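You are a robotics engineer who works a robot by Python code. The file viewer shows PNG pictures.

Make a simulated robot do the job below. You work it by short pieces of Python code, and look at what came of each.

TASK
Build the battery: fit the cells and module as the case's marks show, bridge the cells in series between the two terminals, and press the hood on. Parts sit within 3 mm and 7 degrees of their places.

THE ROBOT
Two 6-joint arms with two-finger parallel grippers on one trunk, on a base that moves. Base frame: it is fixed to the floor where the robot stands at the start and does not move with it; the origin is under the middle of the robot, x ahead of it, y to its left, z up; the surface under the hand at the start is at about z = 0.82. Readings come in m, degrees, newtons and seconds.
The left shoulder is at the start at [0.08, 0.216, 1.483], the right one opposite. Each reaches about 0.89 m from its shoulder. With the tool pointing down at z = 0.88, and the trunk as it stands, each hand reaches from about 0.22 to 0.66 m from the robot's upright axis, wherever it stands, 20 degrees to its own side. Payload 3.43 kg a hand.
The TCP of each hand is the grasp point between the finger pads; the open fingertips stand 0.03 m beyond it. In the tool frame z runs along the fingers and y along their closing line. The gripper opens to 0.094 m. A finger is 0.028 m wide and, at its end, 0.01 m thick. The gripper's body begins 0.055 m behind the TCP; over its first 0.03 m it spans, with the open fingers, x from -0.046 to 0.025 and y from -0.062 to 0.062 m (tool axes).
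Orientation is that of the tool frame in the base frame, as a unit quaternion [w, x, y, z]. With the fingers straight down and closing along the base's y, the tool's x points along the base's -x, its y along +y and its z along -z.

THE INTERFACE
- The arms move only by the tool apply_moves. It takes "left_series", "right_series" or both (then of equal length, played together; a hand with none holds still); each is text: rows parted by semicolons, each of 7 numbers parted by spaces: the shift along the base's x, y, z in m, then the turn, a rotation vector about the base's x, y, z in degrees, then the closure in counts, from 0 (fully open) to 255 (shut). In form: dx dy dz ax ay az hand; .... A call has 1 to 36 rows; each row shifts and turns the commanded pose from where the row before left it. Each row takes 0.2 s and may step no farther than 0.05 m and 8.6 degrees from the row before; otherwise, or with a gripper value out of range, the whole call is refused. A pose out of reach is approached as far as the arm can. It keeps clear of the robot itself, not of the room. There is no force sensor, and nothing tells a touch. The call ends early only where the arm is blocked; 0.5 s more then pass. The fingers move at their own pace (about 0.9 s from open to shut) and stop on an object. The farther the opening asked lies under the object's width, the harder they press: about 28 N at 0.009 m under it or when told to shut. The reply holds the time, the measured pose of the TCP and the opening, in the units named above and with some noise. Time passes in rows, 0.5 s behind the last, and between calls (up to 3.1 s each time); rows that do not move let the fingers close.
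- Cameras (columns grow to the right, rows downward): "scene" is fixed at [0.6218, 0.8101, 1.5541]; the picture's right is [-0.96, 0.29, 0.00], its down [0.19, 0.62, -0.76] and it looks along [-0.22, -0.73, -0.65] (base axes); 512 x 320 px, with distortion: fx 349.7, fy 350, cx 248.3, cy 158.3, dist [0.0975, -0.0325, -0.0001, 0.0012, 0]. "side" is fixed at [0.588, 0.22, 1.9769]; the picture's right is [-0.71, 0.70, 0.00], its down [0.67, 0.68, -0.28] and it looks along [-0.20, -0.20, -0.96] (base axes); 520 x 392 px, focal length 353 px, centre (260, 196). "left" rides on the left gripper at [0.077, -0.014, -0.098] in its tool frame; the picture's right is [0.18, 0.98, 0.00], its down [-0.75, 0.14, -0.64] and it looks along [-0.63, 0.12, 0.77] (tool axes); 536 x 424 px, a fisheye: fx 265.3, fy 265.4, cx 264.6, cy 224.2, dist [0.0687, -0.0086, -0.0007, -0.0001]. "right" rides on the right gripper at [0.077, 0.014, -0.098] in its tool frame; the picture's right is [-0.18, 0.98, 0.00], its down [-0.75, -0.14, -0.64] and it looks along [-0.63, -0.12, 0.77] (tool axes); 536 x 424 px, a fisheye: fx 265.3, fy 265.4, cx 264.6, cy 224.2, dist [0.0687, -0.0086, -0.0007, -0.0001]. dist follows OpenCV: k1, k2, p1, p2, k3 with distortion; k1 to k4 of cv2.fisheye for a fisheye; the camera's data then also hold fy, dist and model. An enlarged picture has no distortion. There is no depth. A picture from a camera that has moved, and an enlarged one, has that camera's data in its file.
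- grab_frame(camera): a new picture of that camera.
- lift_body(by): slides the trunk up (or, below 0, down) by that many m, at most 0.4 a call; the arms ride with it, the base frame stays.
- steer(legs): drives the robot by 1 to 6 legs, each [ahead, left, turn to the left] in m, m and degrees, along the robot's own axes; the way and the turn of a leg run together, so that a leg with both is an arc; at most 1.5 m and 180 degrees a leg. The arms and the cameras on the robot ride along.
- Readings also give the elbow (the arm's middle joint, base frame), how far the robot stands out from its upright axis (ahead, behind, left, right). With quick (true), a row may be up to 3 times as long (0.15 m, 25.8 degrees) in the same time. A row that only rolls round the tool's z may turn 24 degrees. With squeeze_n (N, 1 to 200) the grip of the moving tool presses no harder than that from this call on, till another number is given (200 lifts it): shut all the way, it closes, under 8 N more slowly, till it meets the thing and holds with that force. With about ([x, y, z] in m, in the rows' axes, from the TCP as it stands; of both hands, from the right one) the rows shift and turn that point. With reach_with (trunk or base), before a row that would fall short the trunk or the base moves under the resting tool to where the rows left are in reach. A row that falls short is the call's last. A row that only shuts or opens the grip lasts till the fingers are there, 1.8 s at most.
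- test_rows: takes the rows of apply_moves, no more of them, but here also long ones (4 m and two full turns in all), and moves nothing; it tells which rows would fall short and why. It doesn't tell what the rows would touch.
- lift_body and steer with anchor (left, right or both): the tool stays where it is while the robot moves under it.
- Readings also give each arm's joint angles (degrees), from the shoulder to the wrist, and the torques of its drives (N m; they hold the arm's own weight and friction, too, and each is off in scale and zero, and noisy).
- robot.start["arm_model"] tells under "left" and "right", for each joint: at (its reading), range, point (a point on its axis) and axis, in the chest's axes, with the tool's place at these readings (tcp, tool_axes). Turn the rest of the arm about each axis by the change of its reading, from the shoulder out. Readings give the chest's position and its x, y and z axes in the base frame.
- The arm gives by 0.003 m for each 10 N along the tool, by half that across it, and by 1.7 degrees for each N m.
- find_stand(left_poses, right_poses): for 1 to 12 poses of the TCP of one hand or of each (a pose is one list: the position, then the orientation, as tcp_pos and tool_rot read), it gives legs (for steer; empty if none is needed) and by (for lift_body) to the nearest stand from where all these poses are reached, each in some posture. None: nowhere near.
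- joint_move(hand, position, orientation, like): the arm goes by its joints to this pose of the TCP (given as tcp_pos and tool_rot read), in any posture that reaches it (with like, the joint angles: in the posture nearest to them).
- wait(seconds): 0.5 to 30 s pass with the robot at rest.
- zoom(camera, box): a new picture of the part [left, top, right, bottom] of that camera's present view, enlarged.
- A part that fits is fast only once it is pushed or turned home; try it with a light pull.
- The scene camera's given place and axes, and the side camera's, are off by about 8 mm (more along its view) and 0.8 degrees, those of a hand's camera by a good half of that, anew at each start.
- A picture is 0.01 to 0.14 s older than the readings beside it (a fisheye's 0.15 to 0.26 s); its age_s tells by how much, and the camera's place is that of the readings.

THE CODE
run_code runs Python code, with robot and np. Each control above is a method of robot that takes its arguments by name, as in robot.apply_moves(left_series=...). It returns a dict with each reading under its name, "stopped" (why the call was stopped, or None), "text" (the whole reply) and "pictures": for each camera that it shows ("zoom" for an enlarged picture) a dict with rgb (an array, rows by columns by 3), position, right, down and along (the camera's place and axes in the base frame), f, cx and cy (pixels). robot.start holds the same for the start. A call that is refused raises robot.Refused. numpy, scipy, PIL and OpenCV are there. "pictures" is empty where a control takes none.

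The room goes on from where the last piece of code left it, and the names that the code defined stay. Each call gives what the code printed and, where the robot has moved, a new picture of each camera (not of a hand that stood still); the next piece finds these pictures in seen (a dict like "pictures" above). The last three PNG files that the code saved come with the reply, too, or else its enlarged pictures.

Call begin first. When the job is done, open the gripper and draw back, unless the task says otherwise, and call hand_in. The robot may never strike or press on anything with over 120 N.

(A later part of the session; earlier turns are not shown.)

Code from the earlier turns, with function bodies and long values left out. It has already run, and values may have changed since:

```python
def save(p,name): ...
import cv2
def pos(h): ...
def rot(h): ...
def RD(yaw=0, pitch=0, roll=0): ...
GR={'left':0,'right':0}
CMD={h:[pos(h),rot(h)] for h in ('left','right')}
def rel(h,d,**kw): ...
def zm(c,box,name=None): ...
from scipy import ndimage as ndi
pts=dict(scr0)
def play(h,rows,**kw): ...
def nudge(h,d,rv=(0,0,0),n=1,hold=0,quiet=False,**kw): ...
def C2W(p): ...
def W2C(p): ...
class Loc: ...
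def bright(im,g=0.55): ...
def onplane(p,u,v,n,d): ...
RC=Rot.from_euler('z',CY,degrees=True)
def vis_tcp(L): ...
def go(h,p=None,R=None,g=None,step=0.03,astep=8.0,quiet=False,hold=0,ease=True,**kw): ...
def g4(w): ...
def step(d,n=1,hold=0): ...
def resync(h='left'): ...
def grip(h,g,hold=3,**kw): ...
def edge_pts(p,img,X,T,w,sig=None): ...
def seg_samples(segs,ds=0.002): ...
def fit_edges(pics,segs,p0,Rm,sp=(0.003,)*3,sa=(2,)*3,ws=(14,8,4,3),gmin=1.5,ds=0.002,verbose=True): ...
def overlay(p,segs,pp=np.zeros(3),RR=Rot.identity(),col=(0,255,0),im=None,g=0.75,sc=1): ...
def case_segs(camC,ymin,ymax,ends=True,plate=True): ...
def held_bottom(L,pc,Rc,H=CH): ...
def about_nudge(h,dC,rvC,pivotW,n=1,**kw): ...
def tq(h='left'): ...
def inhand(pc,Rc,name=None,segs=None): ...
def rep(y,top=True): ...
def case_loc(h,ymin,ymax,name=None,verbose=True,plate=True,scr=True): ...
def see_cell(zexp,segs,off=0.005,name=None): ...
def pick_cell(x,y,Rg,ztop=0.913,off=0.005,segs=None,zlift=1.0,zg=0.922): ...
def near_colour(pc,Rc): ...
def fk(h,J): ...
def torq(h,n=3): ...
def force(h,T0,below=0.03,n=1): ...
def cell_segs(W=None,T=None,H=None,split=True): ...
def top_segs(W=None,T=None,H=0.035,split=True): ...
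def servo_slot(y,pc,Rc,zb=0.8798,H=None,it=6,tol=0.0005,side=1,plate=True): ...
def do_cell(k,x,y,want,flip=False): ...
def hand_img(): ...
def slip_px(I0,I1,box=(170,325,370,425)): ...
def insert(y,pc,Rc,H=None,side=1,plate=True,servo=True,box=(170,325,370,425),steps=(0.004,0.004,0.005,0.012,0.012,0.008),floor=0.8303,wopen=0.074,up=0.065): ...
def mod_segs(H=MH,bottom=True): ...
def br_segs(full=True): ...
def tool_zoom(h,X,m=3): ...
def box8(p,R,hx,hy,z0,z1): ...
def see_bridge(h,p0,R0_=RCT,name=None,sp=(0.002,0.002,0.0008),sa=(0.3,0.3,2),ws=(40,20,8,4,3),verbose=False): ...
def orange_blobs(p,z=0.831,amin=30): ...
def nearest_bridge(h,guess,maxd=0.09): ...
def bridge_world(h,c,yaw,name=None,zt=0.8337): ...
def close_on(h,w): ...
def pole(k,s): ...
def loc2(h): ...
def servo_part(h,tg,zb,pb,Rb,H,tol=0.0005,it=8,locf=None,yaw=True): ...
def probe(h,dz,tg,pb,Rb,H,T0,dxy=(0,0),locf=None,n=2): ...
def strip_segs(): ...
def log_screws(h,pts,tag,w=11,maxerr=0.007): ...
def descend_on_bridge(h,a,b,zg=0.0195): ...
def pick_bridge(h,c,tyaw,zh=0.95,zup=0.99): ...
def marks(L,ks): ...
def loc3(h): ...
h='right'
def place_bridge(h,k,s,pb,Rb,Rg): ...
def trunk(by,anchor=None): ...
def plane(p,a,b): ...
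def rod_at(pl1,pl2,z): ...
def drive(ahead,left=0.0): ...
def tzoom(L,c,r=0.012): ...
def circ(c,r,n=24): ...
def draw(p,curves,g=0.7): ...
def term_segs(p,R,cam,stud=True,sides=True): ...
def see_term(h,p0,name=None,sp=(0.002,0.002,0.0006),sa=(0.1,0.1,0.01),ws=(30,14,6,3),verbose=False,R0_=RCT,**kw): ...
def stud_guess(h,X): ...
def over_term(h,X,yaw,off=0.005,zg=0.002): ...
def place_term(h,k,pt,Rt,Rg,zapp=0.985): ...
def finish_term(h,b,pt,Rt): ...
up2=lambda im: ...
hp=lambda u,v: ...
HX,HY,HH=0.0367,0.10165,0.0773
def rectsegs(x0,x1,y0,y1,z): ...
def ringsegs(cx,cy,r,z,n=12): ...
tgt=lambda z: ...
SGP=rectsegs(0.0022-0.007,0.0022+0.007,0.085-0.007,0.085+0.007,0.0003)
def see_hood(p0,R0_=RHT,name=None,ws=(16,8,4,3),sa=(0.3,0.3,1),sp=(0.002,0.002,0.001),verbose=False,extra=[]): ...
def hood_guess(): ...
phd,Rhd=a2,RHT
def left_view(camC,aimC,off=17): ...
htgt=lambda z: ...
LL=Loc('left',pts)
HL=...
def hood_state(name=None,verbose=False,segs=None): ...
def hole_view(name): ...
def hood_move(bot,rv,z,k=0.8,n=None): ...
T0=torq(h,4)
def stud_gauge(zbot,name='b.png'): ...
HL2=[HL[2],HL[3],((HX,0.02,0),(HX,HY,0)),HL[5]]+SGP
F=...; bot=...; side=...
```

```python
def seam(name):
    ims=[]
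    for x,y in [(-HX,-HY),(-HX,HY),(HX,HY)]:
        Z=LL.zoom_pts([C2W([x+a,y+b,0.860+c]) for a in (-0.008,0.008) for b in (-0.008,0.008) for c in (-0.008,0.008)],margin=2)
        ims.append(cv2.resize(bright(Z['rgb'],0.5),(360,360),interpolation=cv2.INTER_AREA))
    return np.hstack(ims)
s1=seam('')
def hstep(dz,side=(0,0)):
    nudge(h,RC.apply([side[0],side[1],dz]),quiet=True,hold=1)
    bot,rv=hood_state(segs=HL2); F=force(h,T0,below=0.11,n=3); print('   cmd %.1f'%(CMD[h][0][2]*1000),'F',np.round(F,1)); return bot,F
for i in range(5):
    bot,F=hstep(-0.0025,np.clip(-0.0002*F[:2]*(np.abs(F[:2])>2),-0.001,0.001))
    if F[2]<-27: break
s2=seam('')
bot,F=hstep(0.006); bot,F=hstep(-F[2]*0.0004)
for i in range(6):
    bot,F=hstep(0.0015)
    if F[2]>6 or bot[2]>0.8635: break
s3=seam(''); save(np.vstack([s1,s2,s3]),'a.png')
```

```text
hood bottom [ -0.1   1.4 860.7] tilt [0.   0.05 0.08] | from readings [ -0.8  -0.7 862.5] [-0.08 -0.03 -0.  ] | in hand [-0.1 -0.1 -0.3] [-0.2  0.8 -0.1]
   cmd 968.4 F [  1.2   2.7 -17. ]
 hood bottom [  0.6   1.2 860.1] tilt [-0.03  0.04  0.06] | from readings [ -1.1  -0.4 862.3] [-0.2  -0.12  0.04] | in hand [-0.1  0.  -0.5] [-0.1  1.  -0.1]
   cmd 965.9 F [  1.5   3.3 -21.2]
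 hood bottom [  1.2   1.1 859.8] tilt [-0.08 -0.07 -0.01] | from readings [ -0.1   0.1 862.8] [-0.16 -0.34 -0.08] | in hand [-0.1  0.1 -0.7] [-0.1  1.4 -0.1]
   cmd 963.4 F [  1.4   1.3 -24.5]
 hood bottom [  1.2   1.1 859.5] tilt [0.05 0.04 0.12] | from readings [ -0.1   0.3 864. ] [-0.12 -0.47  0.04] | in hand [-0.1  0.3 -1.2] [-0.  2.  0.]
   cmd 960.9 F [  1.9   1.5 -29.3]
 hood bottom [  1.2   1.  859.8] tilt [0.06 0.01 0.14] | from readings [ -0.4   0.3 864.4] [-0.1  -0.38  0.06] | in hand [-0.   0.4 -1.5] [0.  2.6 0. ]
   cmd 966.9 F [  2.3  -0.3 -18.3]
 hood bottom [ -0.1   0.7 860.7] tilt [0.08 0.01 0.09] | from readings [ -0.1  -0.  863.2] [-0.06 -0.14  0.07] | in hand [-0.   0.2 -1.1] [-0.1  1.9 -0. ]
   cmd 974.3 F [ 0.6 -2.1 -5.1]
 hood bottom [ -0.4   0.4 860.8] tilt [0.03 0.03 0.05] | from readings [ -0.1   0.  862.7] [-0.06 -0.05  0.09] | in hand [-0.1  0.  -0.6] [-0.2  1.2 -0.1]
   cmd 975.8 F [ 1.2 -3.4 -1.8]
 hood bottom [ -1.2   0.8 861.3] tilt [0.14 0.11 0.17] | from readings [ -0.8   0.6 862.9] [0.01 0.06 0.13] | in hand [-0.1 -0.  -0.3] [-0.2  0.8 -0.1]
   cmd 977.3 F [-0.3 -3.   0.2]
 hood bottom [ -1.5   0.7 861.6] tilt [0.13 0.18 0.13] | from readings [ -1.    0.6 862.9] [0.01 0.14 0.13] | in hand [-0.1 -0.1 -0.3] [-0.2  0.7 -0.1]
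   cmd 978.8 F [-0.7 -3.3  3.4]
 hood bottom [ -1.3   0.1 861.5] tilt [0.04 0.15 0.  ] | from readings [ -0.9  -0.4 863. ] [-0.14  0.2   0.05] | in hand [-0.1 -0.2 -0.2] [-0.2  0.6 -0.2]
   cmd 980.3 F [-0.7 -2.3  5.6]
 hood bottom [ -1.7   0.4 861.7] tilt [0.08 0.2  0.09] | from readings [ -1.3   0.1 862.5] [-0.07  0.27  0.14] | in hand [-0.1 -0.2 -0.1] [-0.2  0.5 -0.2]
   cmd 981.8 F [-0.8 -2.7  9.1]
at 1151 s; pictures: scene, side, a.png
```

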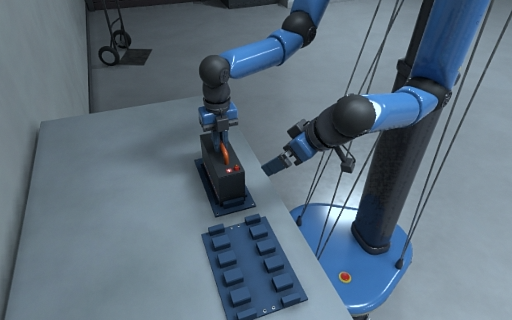

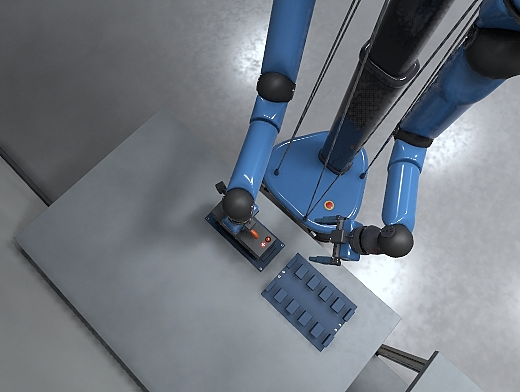

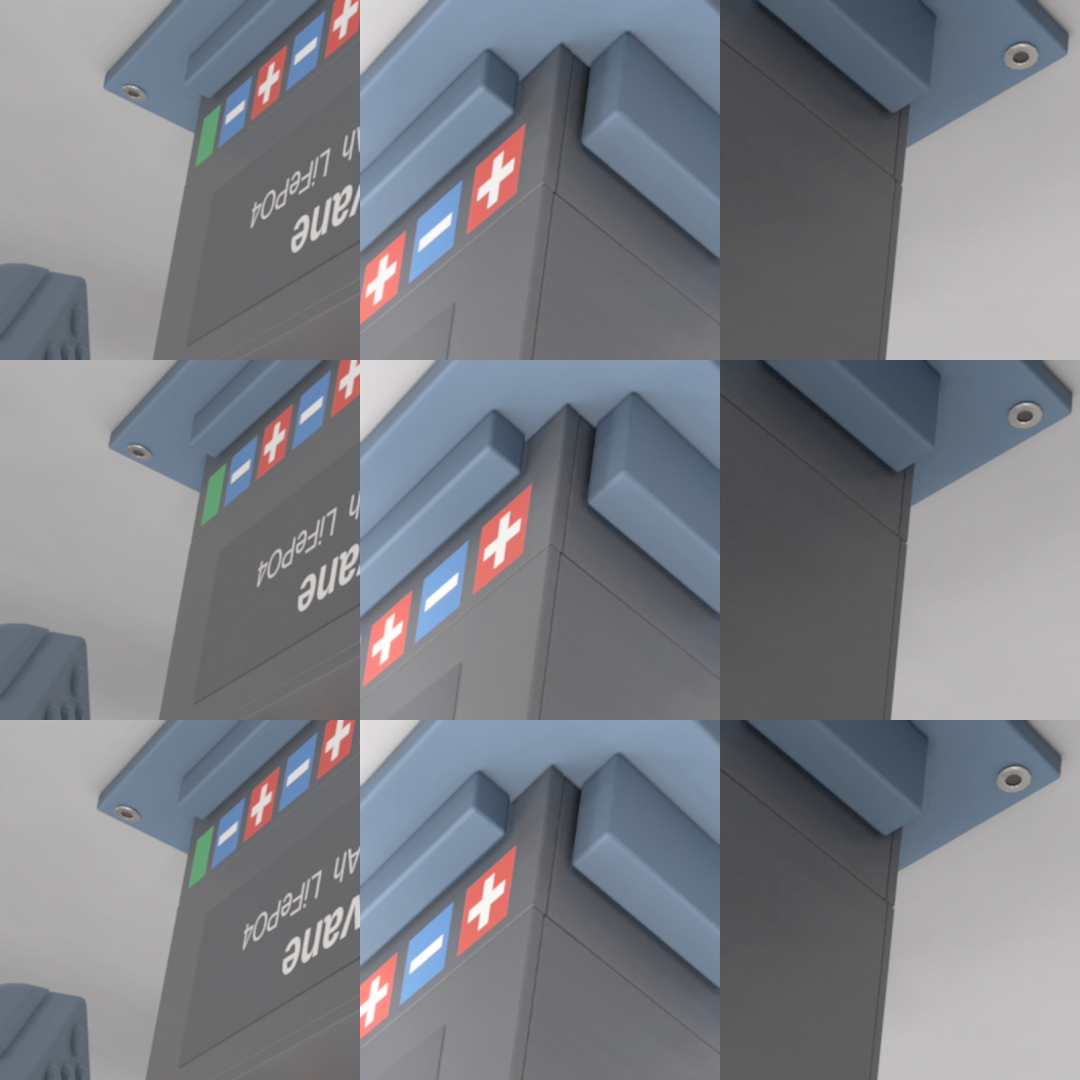

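```python
nudge(h,RC.apply([0,0.0008,-0.005]),n=2,quiet=True,hold=1); print(force(h,T0,below=0.05,n=3))
GR[h]=g4(0.05); play(h,[[0]*6+[GR[h]]]*4)
CMD[h]=[pos(h),rot(h)]
rel(h,[0,0,0.075],step=0.015,quiet=True)
go(h,C2W([0.10,-0.20,1.07]),RD(45),g=0,quiet=True)
go(h,[0.52,-0.36,1.07],RD(0),hold=1)
LL=Loc('left',pts)
Z=LL.zoom_pts([C2W([x,y,z]) for x in (-0.05,0.05) for y in (-0.11,0.11) for z in (0.83,0.97)],margin=2)
pw,Rw=fit_edges(Z,HL2,C2W([0,0,0.9383]),RC,sp=(0.001,)*3,sa=(0.3,)*3,ws=(8,4,3),gmin=0.8,ds=0.003); print(W2C(pw)*1000,(RC.inv()*Rw).as_rotvec(degrees=True))
save(cv2.resize(bright(Z['rgb'][::-1,::-1],0.65),None,fx=1.5,fy=1.5),'a.png')
go('left',[0.40,0.42,1.15],RD(0,-40),g=0,hold=1)
zm('scene',[170,115,280,225],'b.png'); zm('side',[195,185,295,280],'c.png')
```

```text
[ 0.3129 -1.8372 -0.2804]
right t=1161.7 pos [ 0.5193 -0.3605  1.0694] ypr [0.3 0.  0. ] open 0.0943 err [-0.7 -0.5 -0.6] J [16.3, 28.9, 0.0, 81.0, 0.0, -109.8, -16.4] T [0.11, 16.26, -0.12, 7.21, -0.14, -0.17, 0.04]
loc ['c1', 'c2', 'c3', 'r1', 'r2'] shift mm [ 0.1 -0.3 -0.1] deg [ 0.02 -0.01  0.01] chi 1.1
  seg res px [-0.0, 0.0, 0.2, 0.0, -0.5, -0.4, 0.0, -0.3]
[ -0.1284   0.0789 937.7818] [-0.0096  0.0409  0.0443]
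left t=1164.6 pos [0.3989 0.4221 1.1492] ypr [  0.3 -40.1  -0.5] open 0.0939 err [-1.1  2.1 -0.8] J [39.9, 1.9, 0.0, 126.0, 24.8, -94.7, -30.5] T [-0.91, 6.06, 0.55, 8.83, 0.47, 0.91, 0.02]
at 1165 s; pictures: scene, right, left, side, a.png, b.png, c.png
```

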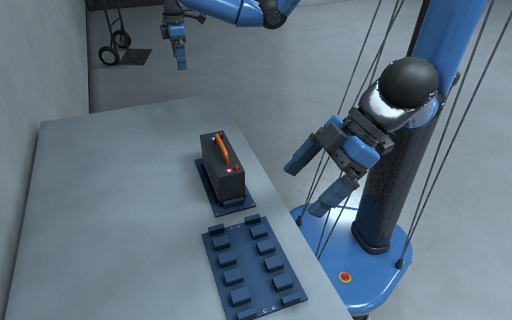

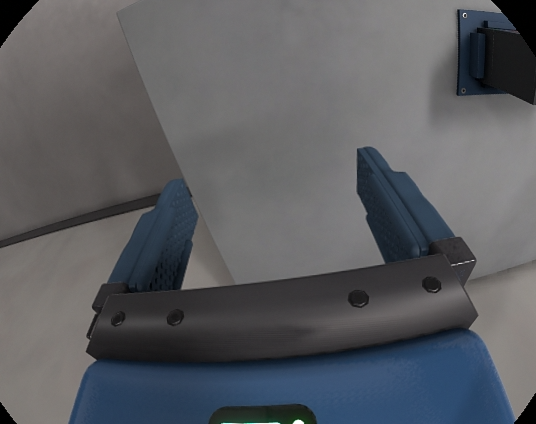

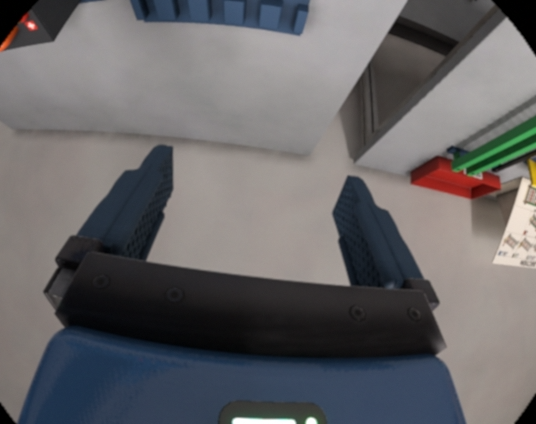

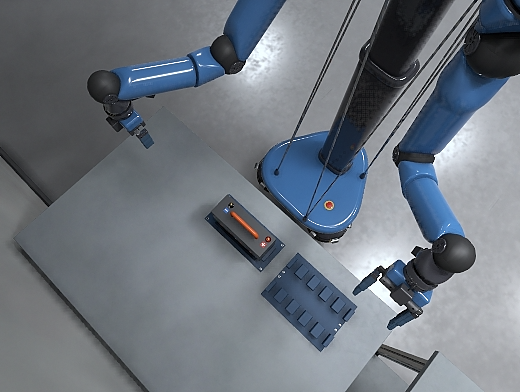

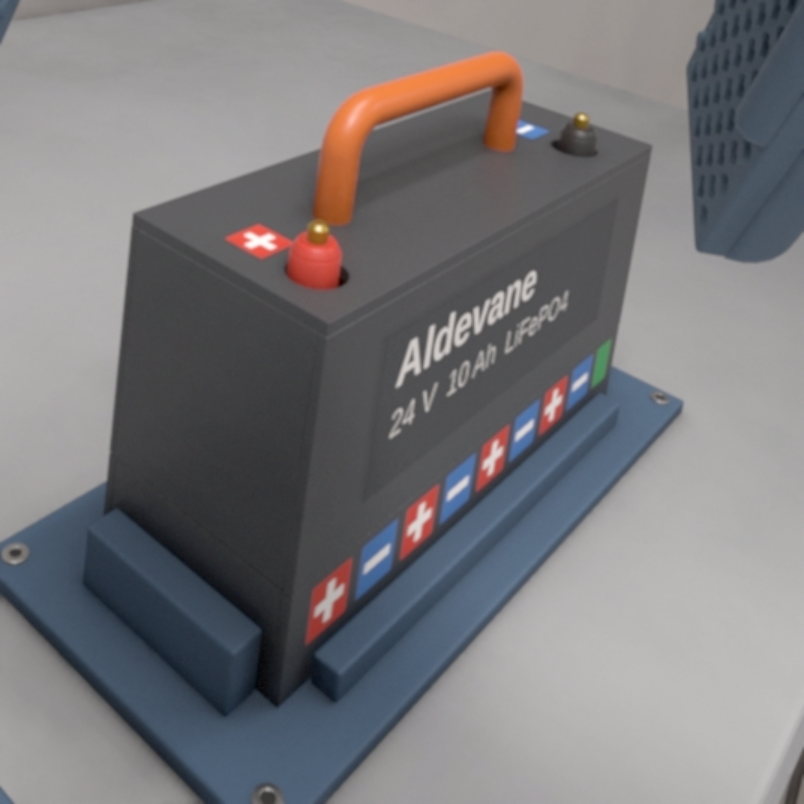

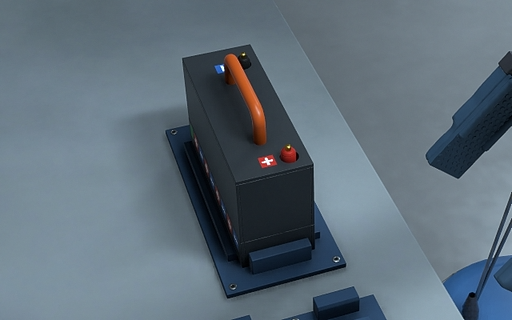

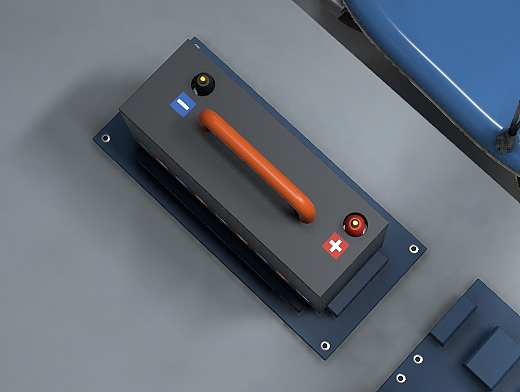

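Request:
hand_in()

```text
Handed in.
```

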